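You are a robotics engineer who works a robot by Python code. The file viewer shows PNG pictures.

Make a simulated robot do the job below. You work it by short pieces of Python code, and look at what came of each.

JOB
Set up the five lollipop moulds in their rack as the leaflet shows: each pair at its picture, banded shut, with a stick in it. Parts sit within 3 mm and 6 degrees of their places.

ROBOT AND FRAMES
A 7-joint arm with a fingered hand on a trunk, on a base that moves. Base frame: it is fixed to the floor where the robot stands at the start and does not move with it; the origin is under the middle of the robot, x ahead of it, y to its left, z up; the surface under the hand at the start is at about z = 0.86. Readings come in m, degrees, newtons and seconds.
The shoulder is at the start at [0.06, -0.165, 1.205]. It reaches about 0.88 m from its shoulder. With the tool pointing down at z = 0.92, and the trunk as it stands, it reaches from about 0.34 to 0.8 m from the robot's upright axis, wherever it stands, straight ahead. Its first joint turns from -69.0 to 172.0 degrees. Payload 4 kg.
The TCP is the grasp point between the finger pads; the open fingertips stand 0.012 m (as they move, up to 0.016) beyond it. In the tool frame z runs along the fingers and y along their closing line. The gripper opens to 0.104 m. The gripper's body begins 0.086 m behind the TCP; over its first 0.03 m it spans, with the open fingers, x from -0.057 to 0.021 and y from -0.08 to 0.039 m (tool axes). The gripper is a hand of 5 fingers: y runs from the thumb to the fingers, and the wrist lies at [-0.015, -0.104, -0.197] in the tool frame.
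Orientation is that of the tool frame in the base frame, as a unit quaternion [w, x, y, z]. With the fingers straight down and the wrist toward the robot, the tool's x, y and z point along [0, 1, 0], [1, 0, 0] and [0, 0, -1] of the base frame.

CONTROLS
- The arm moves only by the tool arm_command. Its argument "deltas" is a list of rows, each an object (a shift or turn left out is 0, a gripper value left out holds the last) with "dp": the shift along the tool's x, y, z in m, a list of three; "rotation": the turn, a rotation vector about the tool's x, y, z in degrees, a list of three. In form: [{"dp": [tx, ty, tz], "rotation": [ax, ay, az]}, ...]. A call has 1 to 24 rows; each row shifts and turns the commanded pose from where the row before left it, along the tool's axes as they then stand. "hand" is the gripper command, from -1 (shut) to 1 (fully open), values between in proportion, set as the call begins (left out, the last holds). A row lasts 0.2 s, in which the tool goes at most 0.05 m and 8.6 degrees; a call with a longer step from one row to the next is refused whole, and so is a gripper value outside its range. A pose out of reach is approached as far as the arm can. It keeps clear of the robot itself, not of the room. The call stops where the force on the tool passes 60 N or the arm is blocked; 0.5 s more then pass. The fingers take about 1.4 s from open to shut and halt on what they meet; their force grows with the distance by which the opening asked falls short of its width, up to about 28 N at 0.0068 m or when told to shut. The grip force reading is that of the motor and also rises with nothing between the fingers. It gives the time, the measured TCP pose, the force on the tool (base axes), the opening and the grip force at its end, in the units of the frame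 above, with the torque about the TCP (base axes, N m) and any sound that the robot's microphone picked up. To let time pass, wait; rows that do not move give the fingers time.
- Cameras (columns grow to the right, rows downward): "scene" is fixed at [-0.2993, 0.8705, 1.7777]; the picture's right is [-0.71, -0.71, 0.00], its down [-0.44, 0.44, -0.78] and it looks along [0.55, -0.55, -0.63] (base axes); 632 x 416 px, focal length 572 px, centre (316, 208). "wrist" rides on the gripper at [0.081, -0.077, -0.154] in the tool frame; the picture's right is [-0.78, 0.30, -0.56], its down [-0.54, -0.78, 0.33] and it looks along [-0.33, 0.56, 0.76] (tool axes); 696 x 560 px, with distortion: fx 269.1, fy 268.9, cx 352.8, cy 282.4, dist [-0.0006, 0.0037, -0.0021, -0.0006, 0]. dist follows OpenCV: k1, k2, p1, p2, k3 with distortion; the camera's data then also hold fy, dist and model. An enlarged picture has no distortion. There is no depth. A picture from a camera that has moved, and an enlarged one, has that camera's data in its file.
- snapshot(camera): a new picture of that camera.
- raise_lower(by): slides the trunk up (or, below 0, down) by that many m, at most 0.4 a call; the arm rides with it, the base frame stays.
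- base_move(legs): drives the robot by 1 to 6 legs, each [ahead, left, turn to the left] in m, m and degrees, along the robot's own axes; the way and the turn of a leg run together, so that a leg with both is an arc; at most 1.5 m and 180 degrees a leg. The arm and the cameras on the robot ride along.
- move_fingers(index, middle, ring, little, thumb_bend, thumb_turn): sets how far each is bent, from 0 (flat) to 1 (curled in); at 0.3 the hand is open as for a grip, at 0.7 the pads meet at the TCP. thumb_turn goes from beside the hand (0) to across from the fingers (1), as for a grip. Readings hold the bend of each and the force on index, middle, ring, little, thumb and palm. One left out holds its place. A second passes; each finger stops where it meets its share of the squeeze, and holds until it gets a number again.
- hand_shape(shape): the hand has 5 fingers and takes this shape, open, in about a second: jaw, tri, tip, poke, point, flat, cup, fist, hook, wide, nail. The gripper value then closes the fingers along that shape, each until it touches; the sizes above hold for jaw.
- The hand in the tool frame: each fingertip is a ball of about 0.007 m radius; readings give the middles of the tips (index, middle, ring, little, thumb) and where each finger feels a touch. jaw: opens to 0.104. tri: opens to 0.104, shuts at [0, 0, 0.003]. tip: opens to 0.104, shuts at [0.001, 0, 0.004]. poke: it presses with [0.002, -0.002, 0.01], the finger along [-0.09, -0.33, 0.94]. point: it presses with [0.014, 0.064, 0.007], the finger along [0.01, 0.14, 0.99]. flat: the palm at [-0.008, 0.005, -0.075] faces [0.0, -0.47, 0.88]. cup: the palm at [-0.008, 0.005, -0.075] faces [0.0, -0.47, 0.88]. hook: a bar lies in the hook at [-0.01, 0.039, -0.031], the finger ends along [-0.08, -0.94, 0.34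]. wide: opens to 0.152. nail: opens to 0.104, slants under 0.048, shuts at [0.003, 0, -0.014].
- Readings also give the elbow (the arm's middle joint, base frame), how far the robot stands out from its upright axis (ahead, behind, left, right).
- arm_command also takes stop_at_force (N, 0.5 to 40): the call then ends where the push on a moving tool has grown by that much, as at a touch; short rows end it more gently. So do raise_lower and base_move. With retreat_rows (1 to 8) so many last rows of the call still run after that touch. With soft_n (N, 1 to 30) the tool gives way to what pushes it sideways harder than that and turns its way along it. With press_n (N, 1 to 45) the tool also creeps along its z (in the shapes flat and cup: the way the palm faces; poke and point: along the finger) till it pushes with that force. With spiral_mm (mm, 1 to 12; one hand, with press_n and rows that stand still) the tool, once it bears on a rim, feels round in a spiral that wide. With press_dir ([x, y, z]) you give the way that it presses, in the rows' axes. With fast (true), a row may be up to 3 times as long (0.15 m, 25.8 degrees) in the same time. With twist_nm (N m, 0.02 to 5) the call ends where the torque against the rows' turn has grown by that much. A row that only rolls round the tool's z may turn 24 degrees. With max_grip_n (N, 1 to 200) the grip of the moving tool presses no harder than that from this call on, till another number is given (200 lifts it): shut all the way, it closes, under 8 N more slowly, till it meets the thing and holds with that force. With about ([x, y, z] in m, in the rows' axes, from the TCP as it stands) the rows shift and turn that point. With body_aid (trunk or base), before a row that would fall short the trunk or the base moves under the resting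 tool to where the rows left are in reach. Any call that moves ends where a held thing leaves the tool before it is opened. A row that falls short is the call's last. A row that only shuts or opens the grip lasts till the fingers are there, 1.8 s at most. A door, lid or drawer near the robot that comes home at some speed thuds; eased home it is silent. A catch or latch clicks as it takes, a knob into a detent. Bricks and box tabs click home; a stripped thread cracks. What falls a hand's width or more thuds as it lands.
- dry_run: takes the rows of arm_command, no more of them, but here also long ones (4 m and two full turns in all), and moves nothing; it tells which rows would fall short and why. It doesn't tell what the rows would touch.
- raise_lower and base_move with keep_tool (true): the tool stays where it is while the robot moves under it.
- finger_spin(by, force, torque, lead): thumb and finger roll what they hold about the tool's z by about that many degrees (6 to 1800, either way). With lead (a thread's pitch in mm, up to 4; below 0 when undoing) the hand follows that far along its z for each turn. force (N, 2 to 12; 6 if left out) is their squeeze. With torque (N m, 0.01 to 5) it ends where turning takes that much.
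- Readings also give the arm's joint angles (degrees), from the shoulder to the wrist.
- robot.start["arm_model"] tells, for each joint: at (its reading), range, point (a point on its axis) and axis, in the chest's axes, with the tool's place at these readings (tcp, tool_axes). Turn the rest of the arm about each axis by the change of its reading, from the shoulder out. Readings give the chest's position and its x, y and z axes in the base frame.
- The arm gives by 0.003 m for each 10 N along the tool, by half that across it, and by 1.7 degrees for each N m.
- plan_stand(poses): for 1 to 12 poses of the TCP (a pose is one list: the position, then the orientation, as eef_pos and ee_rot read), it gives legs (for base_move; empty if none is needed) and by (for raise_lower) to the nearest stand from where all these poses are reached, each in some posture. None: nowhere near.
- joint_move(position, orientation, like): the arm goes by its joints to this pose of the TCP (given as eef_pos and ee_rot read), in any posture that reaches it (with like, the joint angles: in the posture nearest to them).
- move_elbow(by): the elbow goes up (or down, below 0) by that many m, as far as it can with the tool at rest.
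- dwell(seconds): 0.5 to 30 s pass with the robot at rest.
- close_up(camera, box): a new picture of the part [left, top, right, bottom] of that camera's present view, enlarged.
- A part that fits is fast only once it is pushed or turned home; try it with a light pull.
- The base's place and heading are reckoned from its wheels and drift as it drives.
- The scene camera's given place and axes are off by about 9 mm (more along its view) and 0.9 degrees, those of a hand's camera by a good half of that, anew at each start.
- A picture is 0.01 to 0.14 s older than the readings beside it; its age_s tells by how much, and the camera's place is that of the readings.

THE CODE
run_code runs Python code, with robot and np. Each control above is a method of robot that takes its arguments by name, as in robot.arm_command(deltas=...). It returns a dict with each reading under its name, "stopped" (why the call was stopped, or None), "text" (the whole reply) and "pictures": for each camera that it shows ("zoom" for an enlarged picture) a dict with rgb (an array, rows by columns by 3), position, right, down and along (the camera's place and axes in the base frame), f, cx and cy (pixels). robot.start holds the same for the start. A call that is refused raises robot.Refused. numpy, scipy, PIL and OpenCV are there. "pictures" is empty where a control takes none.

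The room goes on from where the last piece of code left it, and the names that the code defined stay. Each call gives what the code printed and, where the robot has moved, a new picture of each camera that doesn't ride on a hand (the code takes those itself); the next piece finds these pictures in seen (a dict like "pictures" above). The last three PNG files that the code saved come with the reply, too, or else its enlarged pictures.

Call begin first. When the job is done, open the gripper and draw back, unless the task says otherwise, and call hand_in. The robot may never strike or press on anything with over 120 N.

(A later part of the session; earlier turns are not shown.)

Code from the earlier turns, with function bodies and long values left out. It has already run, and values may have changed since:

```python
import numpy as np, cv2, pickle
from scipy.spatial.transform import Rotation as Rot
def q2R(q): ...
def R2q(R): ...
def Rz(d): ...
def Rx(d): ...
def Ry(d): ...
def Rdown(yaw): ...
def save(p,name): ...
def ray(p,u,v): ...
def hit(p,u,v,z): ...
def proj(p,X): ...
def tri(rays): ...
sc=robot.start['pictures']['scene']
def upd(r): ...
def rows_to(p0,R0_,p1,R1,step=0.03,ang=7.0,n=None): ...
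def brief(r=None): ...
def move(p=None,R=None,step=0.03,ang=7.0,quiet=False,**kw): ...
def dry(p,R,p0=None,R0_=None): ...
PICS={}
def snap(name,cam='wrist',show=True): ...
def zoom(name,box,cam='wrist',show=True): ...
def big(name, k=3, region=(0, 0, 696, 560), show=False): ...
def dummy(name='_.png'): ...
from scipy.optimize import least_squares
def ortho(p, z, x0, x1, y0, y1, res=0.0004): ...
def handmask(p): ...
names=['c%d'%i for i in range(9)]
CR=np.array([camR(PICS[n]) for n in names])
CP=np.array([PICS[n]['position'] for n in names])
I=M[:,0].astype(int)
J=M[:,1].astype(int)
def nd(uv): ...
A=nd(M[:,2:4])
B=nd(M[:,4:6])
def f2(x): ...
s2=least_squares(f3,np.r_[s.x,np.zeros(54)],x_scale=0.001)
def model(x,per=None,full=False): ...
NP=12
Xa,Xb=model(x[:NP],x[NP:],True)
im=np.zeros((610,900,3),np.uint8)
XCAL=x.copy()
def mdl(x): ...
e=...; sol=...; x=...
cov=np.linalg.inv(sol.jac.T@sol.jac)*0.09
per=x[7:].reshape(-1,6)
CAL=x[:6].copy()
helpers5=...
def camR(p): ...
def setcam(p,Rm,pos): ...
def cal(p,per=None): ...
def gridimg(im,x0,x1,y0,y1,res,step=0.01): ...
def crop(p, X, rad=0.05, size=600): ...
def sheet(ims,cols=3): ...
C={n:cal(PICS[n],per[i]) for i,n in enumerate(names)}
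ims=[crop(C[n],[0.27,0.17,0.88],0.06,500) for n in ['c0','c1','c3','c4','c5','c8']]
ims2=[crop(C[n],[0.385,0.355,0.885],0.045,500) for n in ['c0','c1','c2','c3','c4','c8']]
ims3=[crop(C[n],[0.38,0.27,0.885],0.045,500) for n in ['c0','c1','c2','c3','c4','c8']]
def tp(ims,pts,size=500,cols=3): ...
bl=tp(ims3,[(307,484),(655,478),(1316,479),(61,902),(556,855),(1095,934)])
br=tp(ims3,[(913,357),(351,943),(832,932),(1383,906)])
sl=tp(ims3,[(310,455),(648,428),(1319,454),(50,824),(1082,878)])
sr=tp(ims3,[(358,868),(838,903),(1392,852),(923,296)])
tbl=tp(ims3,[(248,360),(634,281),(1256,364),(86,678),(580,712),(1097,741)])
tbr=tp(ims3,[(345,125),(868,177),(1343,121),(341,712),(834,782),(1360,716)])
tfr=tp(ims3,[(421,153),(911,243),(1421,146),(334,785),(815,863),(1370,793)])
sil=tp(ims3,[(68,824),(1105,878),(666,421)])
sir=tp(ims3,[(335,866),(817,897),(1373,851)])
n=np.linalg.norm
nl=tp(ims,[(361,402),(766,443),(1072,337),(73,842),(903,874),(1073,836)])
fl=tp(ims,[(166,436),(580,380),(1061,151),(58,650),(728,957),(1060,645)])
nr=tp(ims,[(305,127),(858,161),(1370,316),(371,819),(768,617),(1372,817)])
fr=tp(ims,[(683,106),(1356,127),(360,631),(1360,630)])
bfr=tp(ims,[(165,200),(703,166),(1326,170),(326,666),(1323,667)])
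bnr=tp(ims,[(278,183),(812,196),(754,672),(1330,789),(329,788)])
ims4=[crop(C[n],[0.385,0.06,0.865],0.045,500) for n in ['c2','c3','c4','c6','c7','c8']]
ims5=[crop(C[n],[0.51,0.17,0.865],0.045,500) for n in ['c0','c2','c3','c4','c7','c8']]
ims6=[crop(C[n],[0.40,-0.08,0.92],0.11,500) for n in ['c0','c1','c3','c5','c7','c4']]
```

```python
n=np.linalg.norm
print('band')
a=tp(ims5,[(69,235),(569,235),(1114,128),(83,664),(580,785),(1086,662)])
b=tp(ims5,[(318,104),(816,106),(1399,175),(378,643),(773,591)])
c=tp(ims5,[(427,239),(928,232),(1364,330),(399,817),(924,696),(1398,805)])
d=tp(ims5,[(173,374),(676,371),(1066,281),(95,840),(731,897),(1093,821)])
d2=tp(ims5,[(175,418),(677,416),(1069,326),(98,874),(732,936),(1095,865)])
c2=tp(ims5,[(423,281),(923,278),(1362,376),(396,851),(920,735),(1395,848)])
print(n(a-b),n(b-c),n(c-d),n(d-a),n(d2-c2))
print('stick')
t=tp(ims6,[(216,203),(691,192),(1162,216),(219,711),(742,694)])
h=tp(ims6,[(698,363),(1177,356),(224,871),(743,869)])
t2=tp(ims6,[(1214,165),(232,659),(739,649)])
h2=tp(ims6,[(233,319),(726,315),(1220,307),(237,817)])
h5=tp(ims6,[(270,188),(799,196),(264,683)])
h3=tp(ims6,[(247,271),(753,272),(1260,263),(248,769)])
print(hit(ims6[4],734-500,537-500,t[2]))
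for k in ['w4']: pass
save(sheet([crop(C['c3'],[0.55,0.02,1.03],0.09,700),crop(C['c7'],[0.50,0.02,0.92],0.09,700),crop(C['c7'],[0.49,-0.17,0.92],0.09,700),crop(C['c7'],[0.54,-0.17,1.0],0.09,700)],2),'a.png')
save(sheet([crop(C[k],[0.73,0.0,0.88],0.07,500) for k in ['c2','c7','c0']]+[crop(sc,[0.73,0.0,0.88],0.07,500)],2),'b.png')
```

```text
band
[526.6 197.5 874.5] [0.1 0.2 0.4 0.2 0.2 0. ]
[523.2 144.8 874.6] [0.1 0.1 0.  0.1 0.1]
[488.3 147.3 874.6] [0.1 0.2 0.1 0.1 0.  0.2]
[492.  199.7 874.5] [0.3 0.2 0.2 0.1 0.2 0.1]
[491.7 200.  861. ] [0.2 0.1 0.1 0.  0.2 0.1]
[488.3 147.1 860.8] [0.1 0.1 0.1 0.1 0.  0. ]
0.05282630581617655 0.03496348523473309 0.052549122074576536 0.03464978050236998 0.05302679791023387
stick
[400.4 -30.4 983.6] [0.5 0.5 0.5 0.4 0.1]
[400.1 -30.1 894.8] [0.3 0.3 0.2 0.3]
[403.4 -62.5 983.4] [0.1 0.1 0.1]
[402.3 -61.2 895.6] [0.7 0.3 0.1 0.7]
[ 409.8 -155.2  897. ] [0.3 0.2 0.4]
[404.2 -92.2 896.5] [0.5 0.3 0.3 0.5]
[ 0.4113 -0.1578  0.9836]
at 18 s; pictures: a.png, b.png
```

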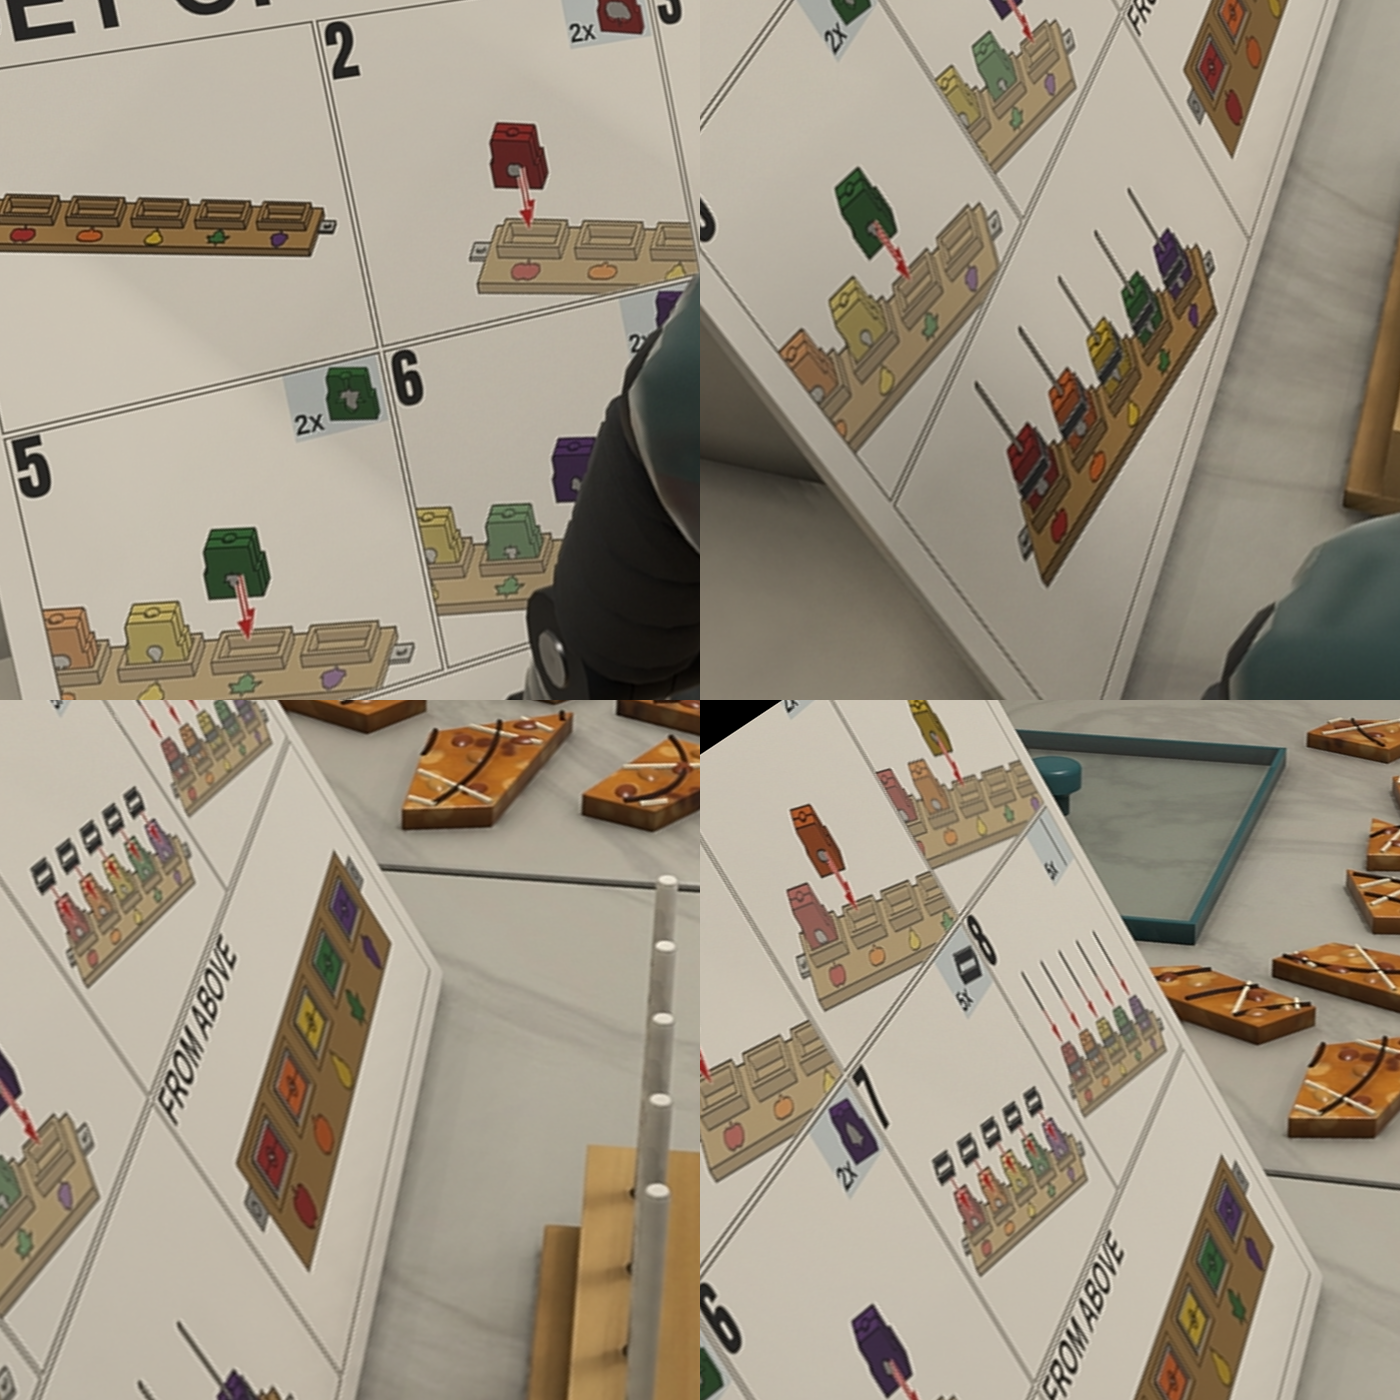

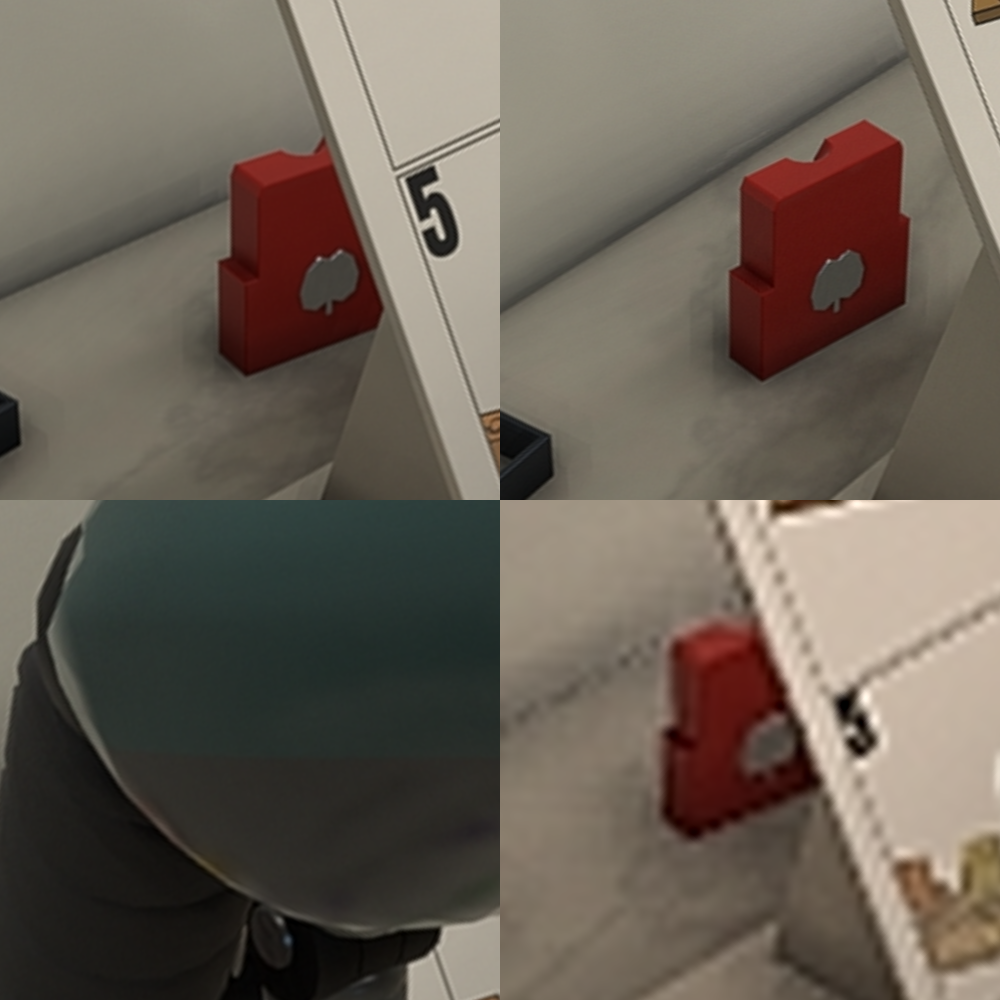

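```python
helpers6=r'''
from scipy.ndimage import map_coordinates
def mk(V,faces,skip=()):
    V=np.array(V,float); tris=[]; E={}; N=[]
    for fi,f in enumerate(faces):
        nn=np.zeros(3)
        for i in range(len(f)): nn+=np.cross(V[f[i]],V[f[(i+1)%len(f)]])
        N.append(nn/np.linalg.norm(nn))
        for i in range(len(f)): E.setdefault(tuple(sorted((f[i],f[(i+1)%len(f)]))),[]).append(fi)
        for i in range(1,len(f)-1): tris.append((f[0],f[i],f[i+1]))
    return V,tris,E,np.array(N)
def half_model(W=0.054,T=0.014,H=0.058,Hs=0.030,Wn=0.046,c=0.0017):
    # x along width, y = out of the cavity face (body in y<0), z up
    pr=[(W/2,0),(W/2,Hs),(Wn/2,Hs),(Wn/2,H-c),(Wn/2-c,H)]; pr=pr+[(-a,b) for a,b in pr[::-1]]
    k=len(pr); V=[(a,-T,b) for a,b in pr]+[(a,0,b) for a,b in pr]
    segs=[]
    for i in range(k):
        j=(i+1)%k
        for o in (0,k):
            a,b=np.array(V[i+o]),np.array(V[j+o])
            if i==4 and o==k:
                segs+= [(a,np.array([0.008,0,H])),(np.array([-0.008,0,H]),b)]
            else: segs.append((a,b))
        segs.append((np.array(V[i]),np.array(V[i+k])))
    boxes=[((-W/2,-T,0),(W/2,0,Hs)),((-Wn/2,-T,Hs-0.001),(Wn/2,0,H-c)),((-Wn/2+c,-T,Hs),(Wn/2-c,0,H))]
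    return dict(segs=segs,boxes=boxes)
def rect(a,b,z):
    c=[np.array(q) for q in [(a,b,z),(-a,b,z),(-a,-b,z),(a,-b,z)]]; return c,[(c[i],c[(i+1)%4]) for i in range(4)]
def ringboxes(a,b,ai,bi,z0,z1):
    return [((ai,-b,z0),(a,b,z1)),((-a,-b,z0),(-ai,b,z1)),((-a,bi,z0),(a,b,z1)),((-a,-b,z0),(a,-bi,z1))]
def band_model(W=0.053,D=0.035,H=0.014,t=0.003):
    c0,s0=rect(W/2,D/2,0); c1,s1=rect(W/2,D/2,H); c2,s2=rect(W/2-t,D/2-t,H); c3,s3=rect(W/2-t,D/2-t,0)
    return dict(segs=s0+s1+s2+s3+list(zip(c0,c1)),boxes=ringboxes(W/2,D/2,W/2-t,D/2-t,0,H),sil=True)
def pocket_model(W=0.0712,D=0.0452,H=0.013,Wi=0.059,Di=0.033):
    c0,s0=rect(W/2,D/2,0); c1,s1=rect(W/2,D/2,H); c2,s2=rect(Wi/2,Di/2,H)
    return dict(segs=s0+s1+s2+list(zip(c0,c1)),boxes=ringboxes(W/2,D/2,Wi/2,Di/2,0,H))
def samp(m,ds=0.002):
    Pp=[];Tt=[]
    for a,b in m['segs']:
        L=np.linalg.norm(b-a); k=max(1,int(L/ds))
        if L<0.002: continue
        for s in (np.arange(k)+0.5)/k:
            if L>0.008 and min(s,1-s)*L<0.0012: continue
            Pp.append(a+s*(b-a)); Tt.append((b-a)/L)
    return np.array(Pp),np.array(Tt)
def blocked(Pl,cl,boxes,eps=0.00015):
    d=cl-Pl; out=np.zeros(len(Pl),bool); d=np.where(np.abs(d)<1e-9,1e-9,d)
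    for lo,hi in boxes:
        t1=(np.array(lo)+eps-Pl)/d; t2=(np.array(hi)-eps-Pl)/d
        tn=np.minimum(t1,t2).max(1); tf=np.maximum(t1,t2).min(1)
        out|=(tf>np.maximum(tn,0))&(tn<1)
    return out
def pose(x,y,z,yaw): 
    T=np.eye(4); T[:3,:3]=Rz(yaw); T[:3,3]=[x,y,z]; return T
def mkT(R,p):
    T=np.eye(4); T[:3,:3]=R; T[:3,3]=p; return T
def app(T,Pp): return np.asarray(Pp)@T[:3,:3].T+T[:3,3]
inv=np.linalg.inv
def yawof(T): return float(np.degrees(np.arctan2(T[1,0],T[0,0])))
def pstr(T): return '[%.1f %.1f %.1f] yaw %.2f tilt(zx,zy) %.2f %.2f'%(*(T[:3,3]*1000),yawof(T),np.degrees(T[0,2]),np.degrees(T[1,2]))
def visible(m,T,p,others=(),ds=0.002):
    Pl,Tl=samp(m,ds); cl=app(inv(T),p['position']); ok=~blocked(Pl,cl,m['boxes'])
    Pw=app(T,Pl)
    for m2,T2 in others: ok&=~blocked(app(inv(T2),Pw),app(inv(T2),p['position']),m2['boxes'])
    ok&=(Pw-p['position'])@p['along']>0.02
    return Pl[ok],Tl[ok]
def prep(p):
    if '_f' not in p: p['_f']=cv2.GaussianBlur(np.sqrt(p['rgb'].astype(np.float32)+4)*12,(0,0),0.8)
    return p['_f']
def edge_search(m,T,p,rng,others=(),mask=None,thr=2.0,colf=None):
    Pl,Tl=visible(m,T,p,others)
    if len(Pl)==0: return None
    Pw=app(T,Pl); uv=proj(p,Pw); t=proj(p,app(T,Pl+Tl*0.0005))-uv
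    L=np.linalg.norm(t,axis=1); t/=np.maximum(L,1e-9)[:,None]; nn=np.c_[-t[:,1],t[:,0]]
    ppm=p['f']/((Pw-p['position'])@p['along']).mean()
    h,w=p['rgb'].shape[:2]; r=max(2.5,rng*ppm)
    ok=(uv[:,0]>r+3)&(uv[:,0]<w-r-3)&(uv[:,1]>r+3)&(uv[:,1]<h-r-3)&(L>0.25*0.0005*ppm)
    if mask is not None: ok[ok]&=mask[uv[ok,1].astype(int),uv[ok,0].astype(int)]>0
    if ok.sum()==0: return None
    Pl,uv,nn,t=Pl[ok],uv[ok],nn[ok],t[ok]
    s=np.arange(-np.ceil(r)-1,np.ceil(r)+1.01,0.5); f=prep(p); prof=0
    for o in (-1.5,0,1.5):
        q=(uv+o*t)[:,None,:]+s[None,:,None]*nn[:,None,:]
        prof=prof+cv2.remap(f,q[...,0].astype(np.float32),q[...,1].astype(np.float32),cv2.INTER_LINEAR)/3
    g=np.linalg.norm(prof[:,2:]-prof[:,:-2],axis=2); s=s[1:-1]
    pk=np.zeros_like(g); pk[:,1:-1]=np.where((g[:,1:-1]>=g[:,:-2])&(g[:,1:-1]>=g[:,2:]),g[:,1:-1],0)
    sc_=np.sqrt(pk)*np.exp(-0.5*(s/(r*0.8))**2); k=np.clip(sc_.argmax(1),1,len(s)-2); i=np.arange(len(k))
    g0,g1,g2=g[i,k-1],g[i,k],g[i,k+1]; off=s[k]+0.5*np.clip(0.5*(g0-g2)/np.minimum(g0-2*g1+g2,-1e-6),-1,1)
    ok=pk[i,k]>thr; tgt=uv+off[:,None]*nn
    if colf is not None:
        def col(d):
            q=(tgt+d*nn).astype(np.float32); return cv2.remap(p['rgb'],q[:,0:1],q[:,1:2],cv2.INTER_LINEAR)[:,0]
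        ok&=colf(col(3),col(-3))
    return Pl[ok],tgt[ok],nn[ok],np.minimum(g1[ok]/8,1)**0.5,ppm
def perturb(T,x,dof,c=np.zeros(3)):
    v=np.zeros(6); v[list(dof)]=x; dR=Rot.from_rotvec(v[3:]).as_matrix(); T2=T.copy(); cw=app(T,c)
    T2[:3,:3]=dR@T[:3,:3]; T2[:3,3]=cw+dR@(T[:3,3]-cw)+v[:3]; return T2
def fit(m,T,ps,dof=(0,1,5),rngs=(0.004,0.003,0.002,0.001,0.0007,0.0005),others=(),masks=None,colf=None,prior=None,c=np.zeros(3),verbose=False):
    T0=T.copy()
    for rng in rngs:
        D=[(p,edge_search(m,T,p,rng,others,None if masks is None else masks[i],colf=colf)) for i,p in enumerate(ps)]
        D=[(p,d) for p,d in D if d is not None and len(d[0])]
        def res(x):
            T2=perturb(T,x,dof,c)
            r=np.concatenate([((proj(p,app(T2,d[0]))-d[1])*d[2]).sum(1)/d[4]*1000*d[3] for p,d in D])
            if prior is not None:
                e=np.r_[app(T2,c)-app(T0,c),Rot.from_matrix(T2[:3,:3]@T0[:3,:3].T).as_rotvec()]
                r=np.r_[r,np.repeat(e/np.array(prior)*0.1,25)]
            return r
        s=least_squares(res,np.zeros(len(dof)),loss='cauchy',f_scale=rng*1000/3,x_scale=0.001,max_nfev=15); T=perturb(T,s.x,dof,c)
    r=res(s.x*0+0) if False else s.fun
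    return T,(len(r),round(float(np.median(np.abs(r))),3))
def draw(p,items,col=(0,255,0)):
    im=p['rgb'].copy()
    for i,(m,T) in enumerate(items):
        Pl,_=visible(m,T,p,[o for j,o in enumerate(items) if j!=i],ds=0.0015)
        if len(Pl):
            for u,v in proj(p,app(T,Pl)): 
                if abs(u)<1e4 and abs(v)<1e4: cv2.circle(im,(int(round(u*16)),int(round(v*16))),14,col,-1,cv2.LINE_AA,4)
    return im
HM=half_model(); BM=band_model(); PM=pocket_model()
'''
open('helpers6.py','w').write(helpers6); exec(helpers6)
save(gridimg(ortho(C['c7'],0.919,0.18,0.80,-0.08,0.45,0.0005)[0],0.18,0.80,-0.08,0.45,0.0005,0.02),'a.png')
save(gridimg(ortho(C['c0'],0.919,0.18,0.80,-0.08,0.45,0.0005)[0],0.18,0.80,-0.08,0.45,0.0005,0.02),'b.png')
save(gridimg(ortho(C['c7'],0.8745,0.18,0.80,-0.08,0.45,0.0005)[0],0.18,0.80,-0.08,0.45,0.0005,0.02),'c.png')
```

```text
at 18 s; pictures: a.png, b.png, c.png
```

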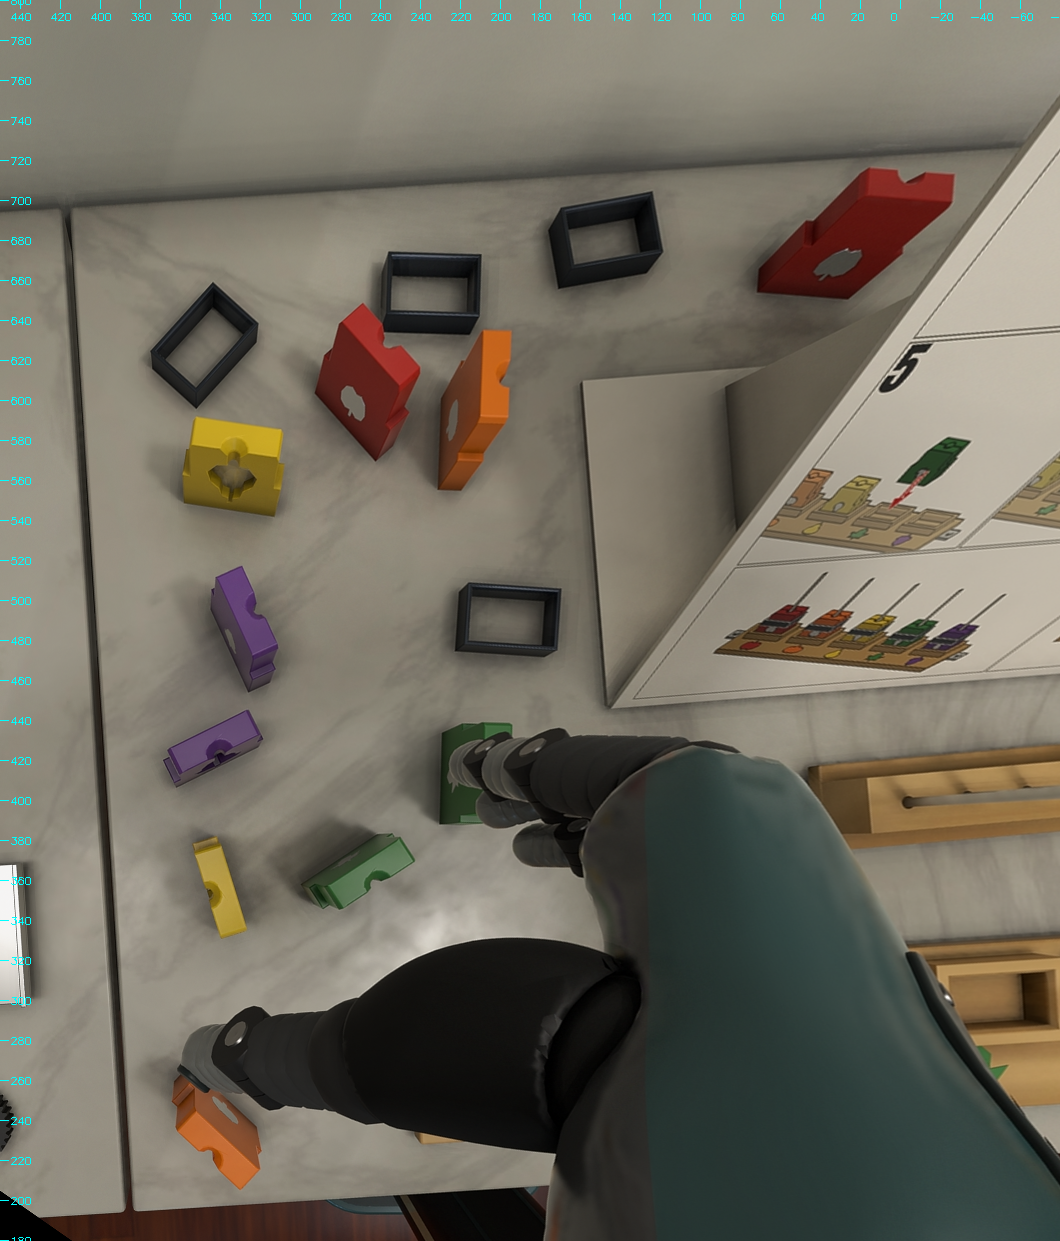

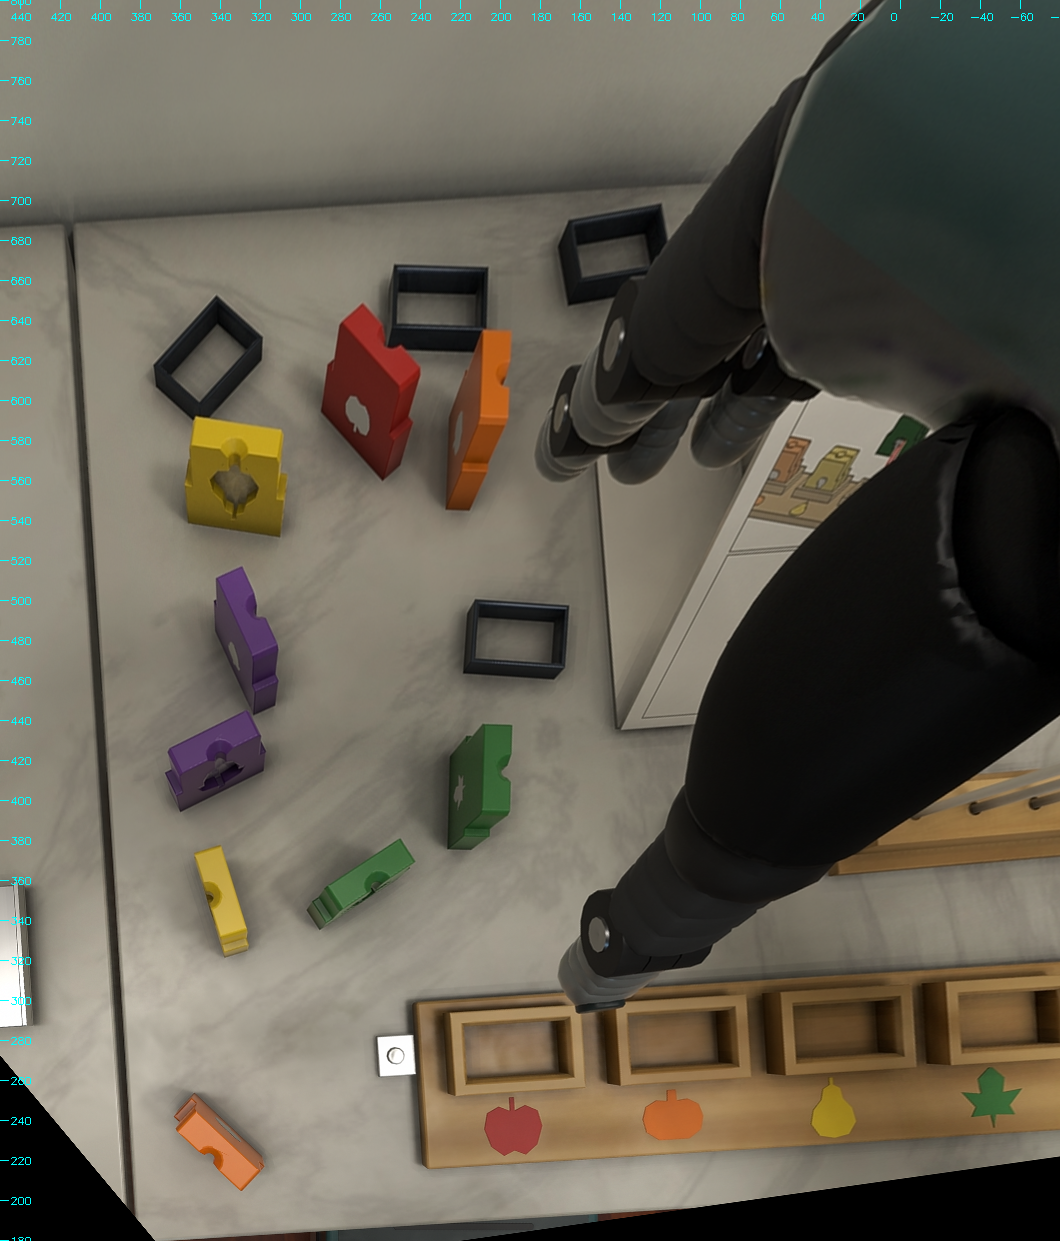

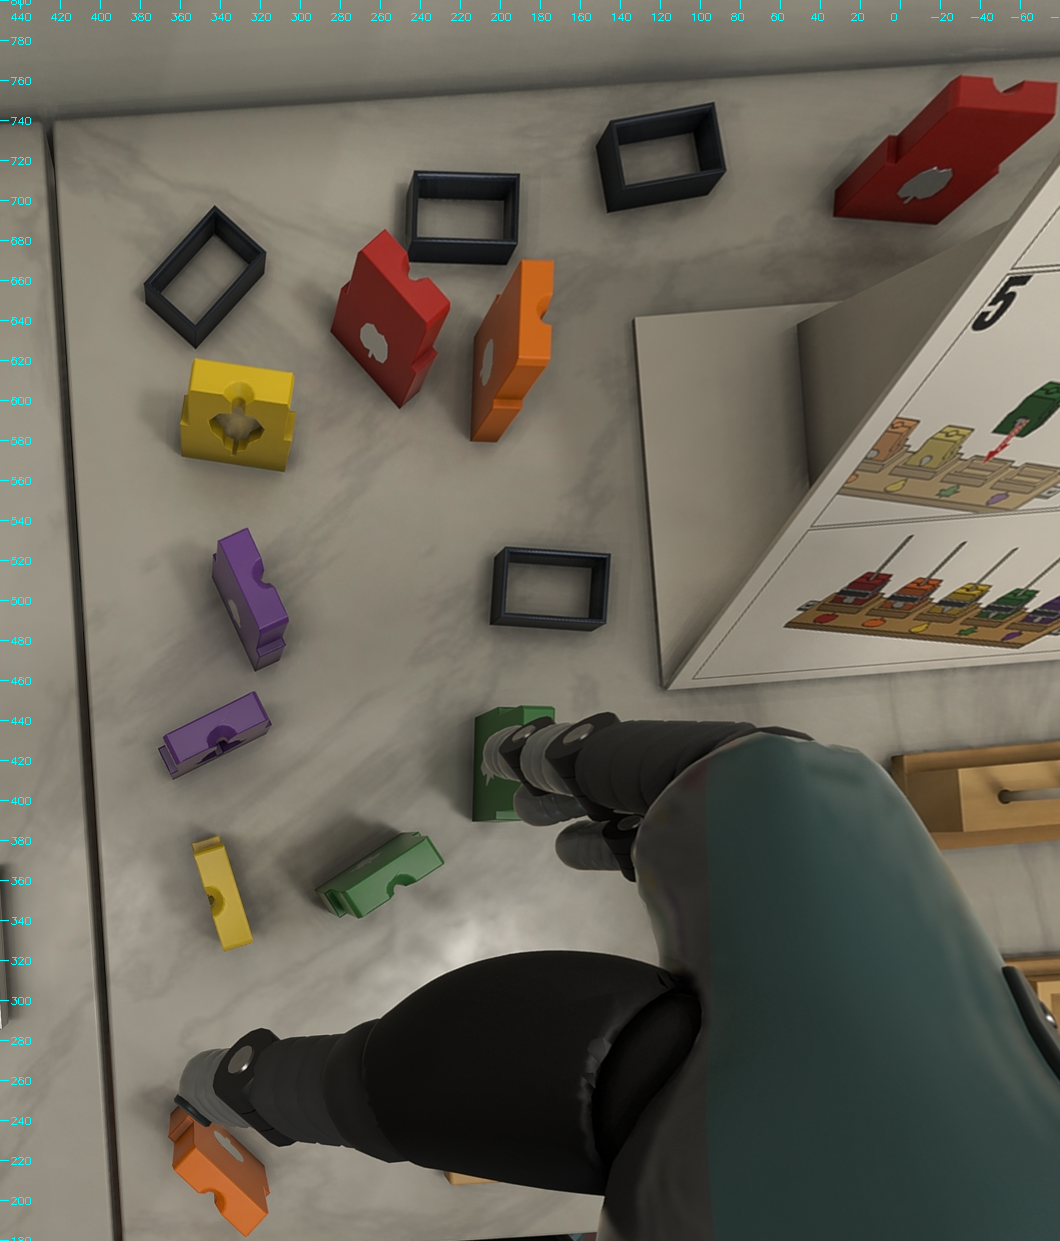

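```python
ZT=0.8607
def px(u,v): return 0.80-v*0.0005,0.45-u*0.0005
H={}
for k,(u,v,a) in dict(redB=(912,171,-4),redA=(391,336,-48.7),orB=(510,374,-92),yelB=(236,452,172.7),puB=(259,607,-66),puA=(220,755,-155.5),grB=(511,768,-91),grA=(378,884,-146.7),yelA=(208,896,106),orA=(209,1160,136.4)).items():
    H[k]=pose(*px(u,v),ZT,a-90)
BD={}
for k,(u,v,du,dv) in dict(b1=(205,268,-69,77),b2=(466,207,106,3),b3=(668,147,104,-19),b4=(555,585,105,7)).items():
    BD[k]=pose(*px(u,v),ZT,np.degrees(np.arctan2(-du,-dv)))
c1_=hit(ims4[1],608-500,141,0.8745); c2_=hit(ims4[1],794-500,96,0.8745); c3_=hit(ims4[1],876-500,358,0.8745)
BD['b5']=pose(*((c1_+c3_)/2)[:2],ZT,np.degrees(np.arctan2(*(c2_-c3_)[[1,0]])))
CL=[C[k] for k in names]; MK=[handmask(p) for p in CL]
for k in H:
    vs=[2,7] if k=='redB' else range(9)
    oth=[(HM,H[j]) for j in H if j!=k]
    H[k],e=fit(HM,H[k],[CL[i] for i in vs if not(k=='redB' and i==2)],masks=[MK[i] for i in vs if not(k=='redB' and i==2)],others=oth,rngs=(0.002,0.001,0.0007,0.0005)); print(k,pstr(H[k]),e)
for k in BD:
    oth=[(HM,H[j]) for j in H]
    BD[k],e=fit(BM,BD[k],CL,masks=MK,others=oth,rngs=(0.002,0.001,0.0007,0.0005)); print(k,pstr(BD[k]),e)
ryaw=np.degrees(np.arctan2((nl+fl-nr-fr)[1],(nl+fl-nr-fr)[0])); print(ryaw)
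c0=(nl+fl+nr+fr)/4; PK=[]
for i in range(5):
    T=pose(c0[0],c0[1],0.8725,ryaw)@pose(-0.0885*i,0,0,0) if i<2 else PK[-1]@inv(PK[-2])@PK[-1]
    T,e=fit(PM,T,CL,masks=MK,rngs=(0.003,0.002,0.001,0.0007,0.0005),dof=(0,1,2,5)); PK.append(T); print(i,pstr(T),e)
ims=[]
for k in ['grA','yelA','puA','redA','yelB','orA']:
    p=crop(C['c2'],app(H[k],[0,-0.007,0.03]),0.045,500); ims.append(draw(p,[(HM,H[k])]))
save(sheet(ims),'a.png')
ims=[]
for i in range(5):
    p=crop(C['c0'],PK[i][:3,3],0.05,500); ims.append(draw(p,[(PM,PK[i])]))
p=crop(C['c2'],BD['b4'][:3,3],0.045,500); ims.append(draw(p,[(BM,BD['b4'])]))
save(sheet(ims),'b.png')
```

```text
redB [715.3 -6.0 860.7] yaw -93.72 tilt(zx,zy) 0.00 0.00 (169, 0.089)
redA [633.0 254.4 860.7] yaw -138.81 tilt(zx,zy) 0.00 0.00 (1048, 0.134)
orB [613.5 195.3 860.7] yaw 177.77 tilt(zx,zy) 0.00 0.00 (806, 0.135)
yelB [575.1 333.1 860.7] yaw 81.23 tilt(zx,zy) 0.00 0.00 (1366, 0.157)
puB [497.9 320.3 860.7] yaw -155.63 tilt(zx,zy) 0.00 0.00 (1434, 0.13)
puA [423.3 340.1 860.7] yaw 116.35 tilt(zx,zy) 0.00 0.00 (1340, 0.099)
grB [416.3 194.5 860.7] yaw 178.45 tilt(zx,zy) 0.00 0.00 (935, 0.151)
grA [357.6 260.9 860.7] yaw 123.25 tilt(zx,zy) 0.00 0.00 (1105, 0.138)
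yelA [352.4 346.5 860.7] yaw 17.37 tilt(zx,zy) 0.00 0.00 (1067, 0.148)
orA [219.8 346.0 860.7] yaw 46.82 tilt(zx,zy) 0.00 0.00 (1077, 0.155)
b1 [666.0 347.8 860.7] yaw 137.87 tilt(zx,zy) 0.00 0.00 (1755, 0.304)
b2 [696.6 217.4 860.7] yaw -91.76 tilt(zx,zy) 0.00 0.00 (1174, 0.221)
b3 [727.2 116.1 860.7] yaw -80.04 tilt(zx,zy) 0.00 0.00 (893, 0.301)
b4 [507.6 172.5 860.7] yaw -93.81 tilt(zx,zy) 0.00 0.00 (1340, 0.263)
b5 [382.4 63.4 860.7] yaw -9.32 tilt(zx,zy) 0.00 0.00 (1103, 0.23)
93.65716647379408
0 [274.0 178.4 872.5] yaw 93.55 tilt(zx,zy) 0.00 0.00 (1562, 0.198)
1 [279.5 88.7 874.2] yaw 93.47 tilt(zx,zy) 0.00 0.00 (1346, 0.245)
2 [285.1 -1.2 874.2] yaw 93.62 tilt(zx,zy) 0.00 0.00 (928, 0.18)
3 [290.7 -91.0 874.3] yaw 93.54 tilt(zx,zy) 0.00 0.00 (492, 0.149)
4 [296.3 -182.5 872.9] yaw 93.63 tilt(zx,zy) 0.00 0.00 (758, 0.178)
at 18 s; pictures: a.png, b.png
```

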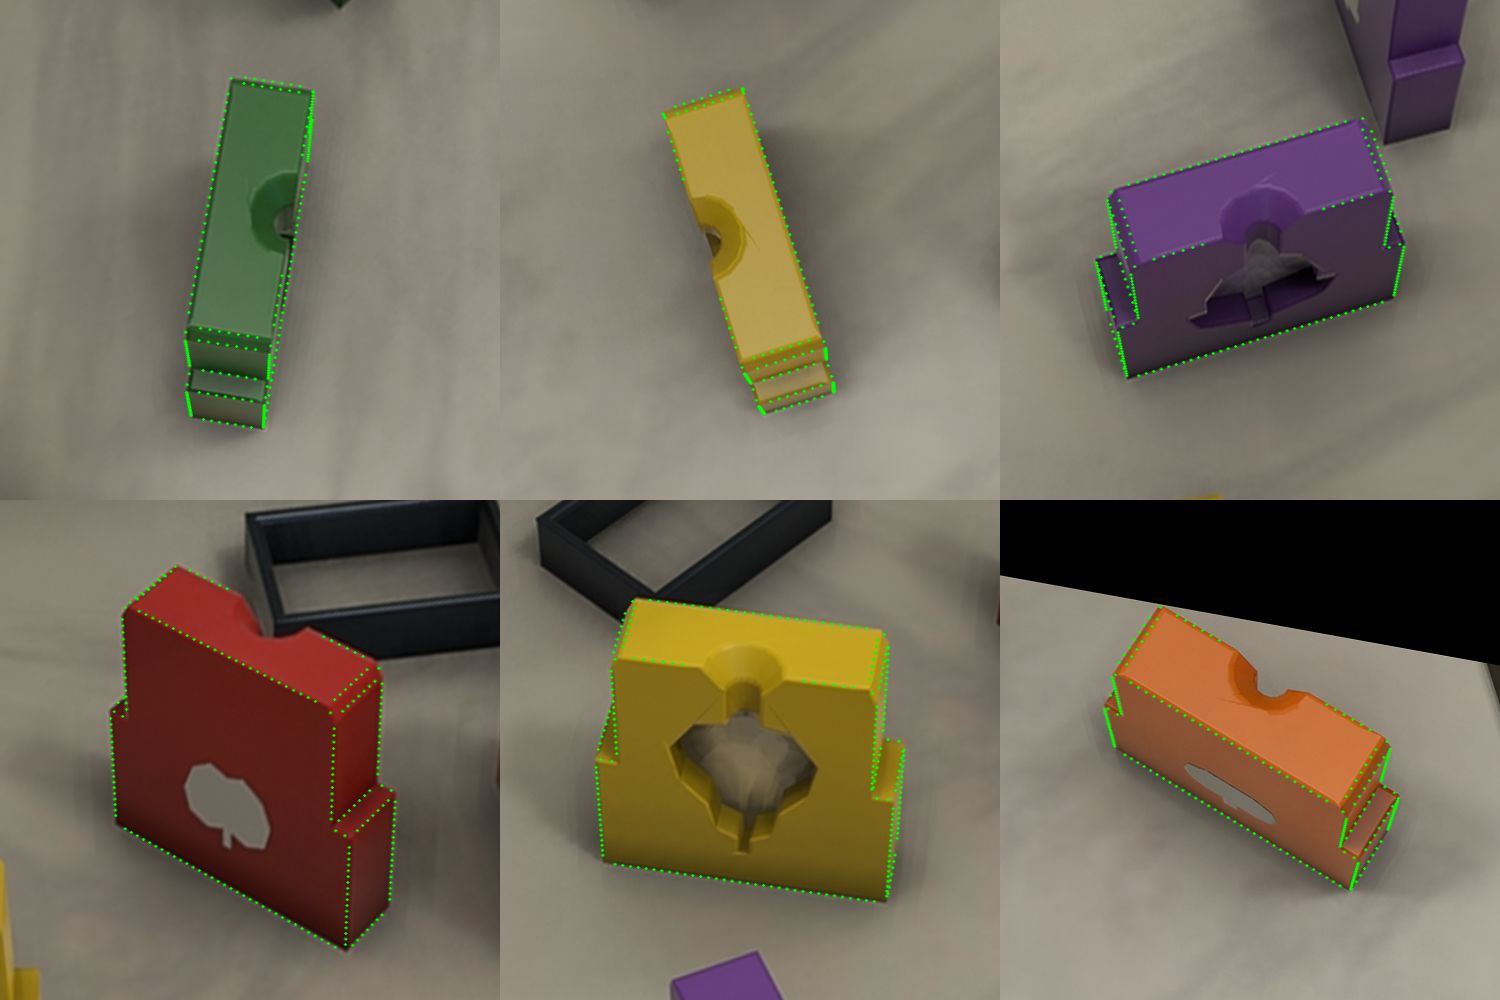

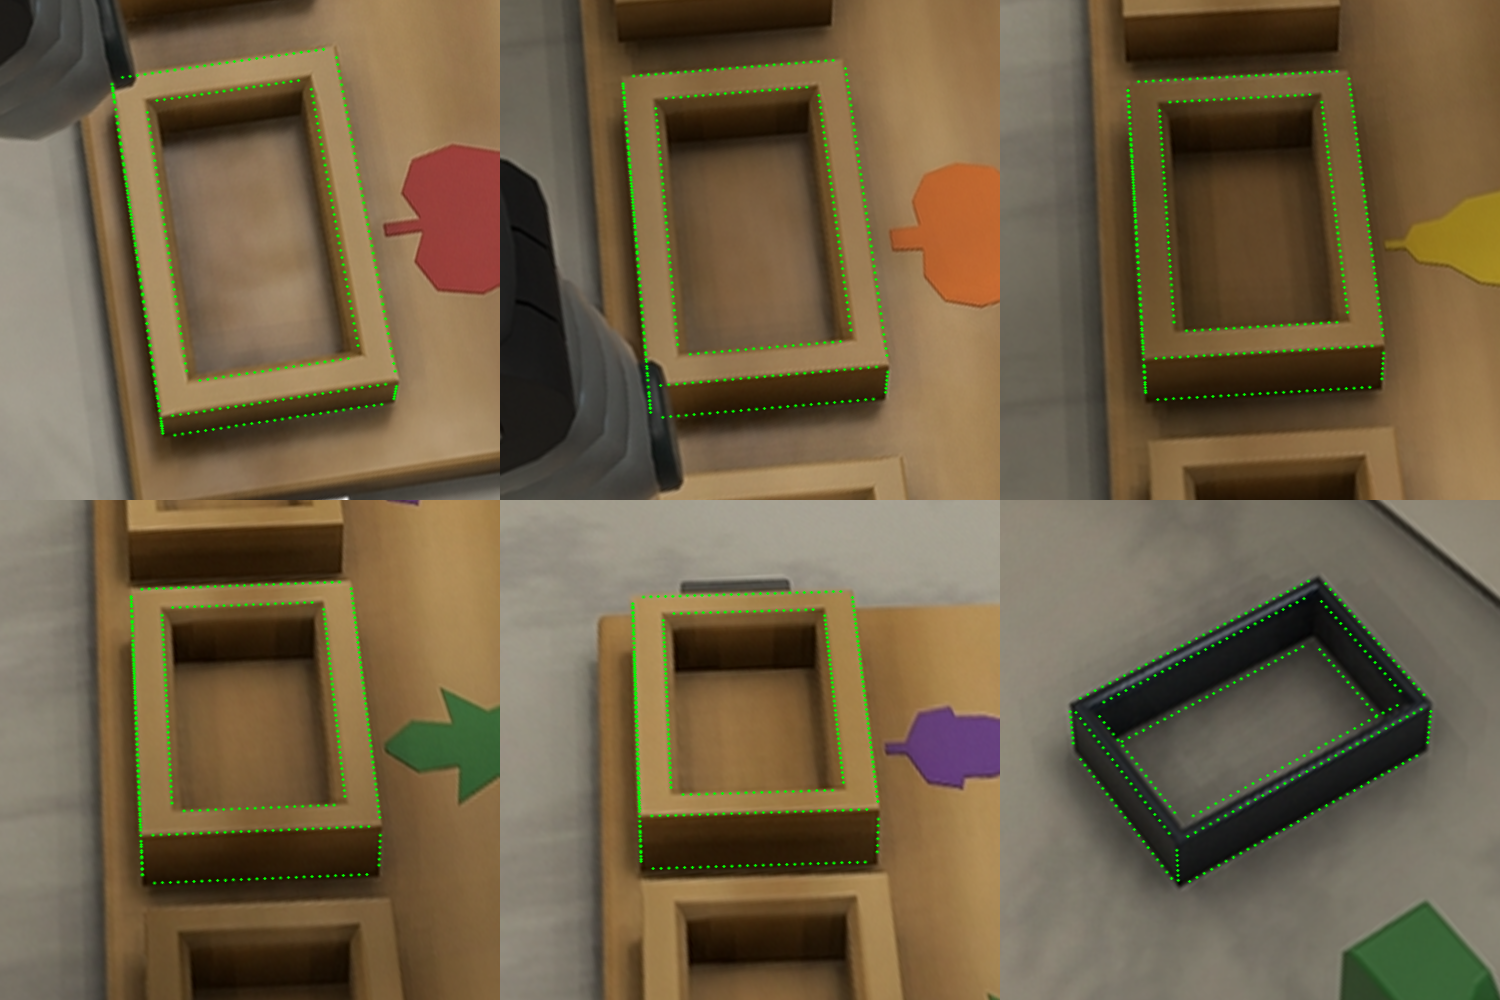

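```python
def shift(m,d):
    d=np.array(d); return dict(segs=[(a+d,b+d) for a,b in m['segs']],boxes=[(np.array(a)+d,np.array(b)+d) for a,b in m['boxes']])
def rack_model(pitch=0.09,**kw):
    ms=[shift(pocket_model(**kw),[-pitch*i,0,0]) for i in range(5)]
    return dict(segs=sum([m['segs'] for m in ms],[]),boxes=sum([m['boxes'] for m in ms],[]))
for kw in [dict(H=0.013),dict(H=0.014),dict(H=0.014,W=0.071,D=0.045),dict(H=0.014,W=0.0716,D=0.0456,Wi=0.0596,Di=0.0336),dict(H=0.015)]:
    T,e=fit(rack_model(**kw),PK[0],CL,masks=MK,rngs=(0.002,0.001,0.0007,0.0005),dof=(0,1,2,5)); print(kw,pstr(T),e)
for sh in ['tip','tri','nail','jaw']:
    r=upd(robot.hand_shape(shape=sh)); 
    for h in [1,0.2,-0.1,-0.5,-0.8]:
        r=upd(robot.arm_command(deltas=[{}],hand=h)); print(sh,h,r['opening'],np.round(np.array(r['fingertips'])*1000,1).tolist())
        if h==-0.1 and sh!='jaw': 
            a=snap('h'+sh,show=False); b=zoom('hz',[265,90,385,210],cam='scene',show=False)
            save(np.hstack([a['rgb'],cv2.resize(b['rgb'],(851,560))]),sh+'.png')
```

```text
{'H': 0.013} [274.0 178.5 874.2] yaw 93.55 tilt(zx,zy) 0.00 0.00 (5075, 0.225)
{'H': 0.014} [274.0 178.5 873.2] yaw 93.55 tilt(zx,zy) 0.00 0.00 (5132, 0.203)
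{'H': 0.014, 'W': 0.071, 'D': 0.045} [274.1 178.5 873.2] yaw 93.53 tilt(zx,zy) 0.00 0.00 (5122, 0.205)
{'H': 0.014, 'W': 0.0716, 'D': 0.0456, 'Wi': 0.0596, 'Di': 0.0336} [273.8 178.2 873.1] yaw 93.59 tilt(zx,zy) 0.00 0.00 (5131, 0.195)
{'H': 0.015} [274.0 178.4 872.1] yaw 93.55 tilt(zx,zy) 0.00 0.00 (5117, 0.21)
tip 1 0.0989 [[0.1, 58.0, 2.2], [-8.4, -4.0, -46.5], [-24.9, -6.6, -53.6], [-35.7, -8.3, -62.0], [-0.3, -60.3, 2.1]]
tip 0.2 0.0608 [[-0.3, 38.3, 4.7], [-8.4, -4.0, -46.5], [-24.6, -5.9, -54.8], [-36.7, -7.7, -60.5], [0.2, -38.6, 2.7]]
tip -0.1 0.0453 [[0.1, 31.3, 4.0], [-8.4, -4.0, -46.5], [-24.6, -5.9, -54.8], [-37.3, -7.3, -62.4], [0.1, -30.2, 3.0]]
tip -0.5 0.0234 [[-0.1, 19.8, 4.6], [-8.4, -4.0, -46.5], [-24.6, -5.9, -54.8], [-35.9, -7.7, -61.2], [0.2, -20.2, 2.1]]
tip -0.8 0.0095 [[0.8, 12.0, 3.8], [-8.4, -4.0, -46.5], [-24.7, -6.8, -56.0], [-37.3, -7.8, -62.1], [0.2, -14.5, 2.4]]
tri 1 0.0979 [[9.1, 55.2, 4.5], [-8.0, 59.2, 3.8], [-24.7, -6.8, -56.0], [-37.3, -7.8, -62.1], [-0.1, -59.6, 2.0]]
tri 0.2 0.0617 [[8.0, 37.9, 4.7], [-9.5, 38.5, 4.0], [-25.4, -7.4, -55.0], [-35.7, -8.5, -61.5], [-0.5, -37.8, 2.8]]
tri -0.1 0.0467 [[7.3, 30.3, 3.5], [-9.7, 30.3, 3.9], [-25.4, -7.4, -55.0], [-35.9, -8.0, -62.0], [0.6, -30.7, 2.6]]
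tri -0.5 0.0235 [[9.3, 18.3, 3.2], [-9.4, 19.4, 3.9], [-25.4, -7.4, -55.0], [-37.1, -7.7, -62.5], [-0.6, -20.2, 3.3]]
tri -0.8 0.0095 [[8.0, 10.7, 4.3], [-8.5, 11.4, 2.9], [-25.4, -6.8, -56.2], [-35.9, -8.2, -62.4], [0.5, -11.3, 3.1]]
nail 1 0.0946 [[1.0, 54.4, 3.6], [-9.1, -3.8, -47.4], [-24.8, -7.1, -54.7], [-35.9, -8.2, -62.4], [-0.3, -58.9, 1.6]]
nail 0.2 0.0624 [[0.6, 37.2, -3.3], [-9.1, -3.8, -47.4], [-24.8, -7.1, -54.7], [-35.9, -8.2, -62.4], [0.2, -38.6, -4.2]]
nail -0.1 0.0469 [[0.9, 30.9, -14.5], [-9.1, -3.8, -47.4], [-24.8, -7.1, -54.7], [-37.3, -7.6, -61.8], [1.9, -30.6, -14.2]]
nail -0.5 0.0262 [[1.7, 20.1, -14.5], [-9.1, -3.8, -47.4], [-24.8, -7.1, -54.7], [-35.8, -8.1, -61.7], [3.9, -21.9, -15.0]]
nail -0.8 0.0096 [[4.2, 10.6, -15.1], [-9.0, -3.2, -47.4], [-25.0, -6.9, -55.8], [-35.9, -8.1, -63.2], [3.1, -11.3, -16.1]]
jaw 1 0.1012 [[6.1, 58.2, 1.5], [-10.5, 58.9, 4.1], [-27.7, 58.4, 0.6], [-42.0, 54.2, -18.1], [0.0, -59.7, 1.9]]
jaw 0.2 0.0622 [[5.4, 37.3, 3.4], [-11.8, 38.4, 3.4], [-26.3, 38.9, 0.2], [-42.2, 39.0, -11.1], [0.0, -38.6, 3.0]]
jaw -0.1 0.0463 [[5.4, 30.6, 3.5], [-11.5, 31.2, 3.7], [-27.1, 31.5, 0.1], [-43.6, 32.8, -11.8], [0.2, -30.5, 2.8]]
jaw -0.5 0.0258 [[6.2, 19.8, 3.7], [-10.2, 20.2, 5.0], [-27.0, 21.7, 0.1], [-42.9, 22.4, -11.0], [-0.6, -19.8, 2.3]]
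jaw -0.8 0.0115 [[5.5, 9.4, 3.4], [-10.3, 10.3, 2.6], [-27.2, 12.6, -0.6], [-41.7, 14.2, -11.8], [0.1, -7.1, 1.0]]
at 45 s; pictures: scene, tip.png, tri.png, nail.png
```

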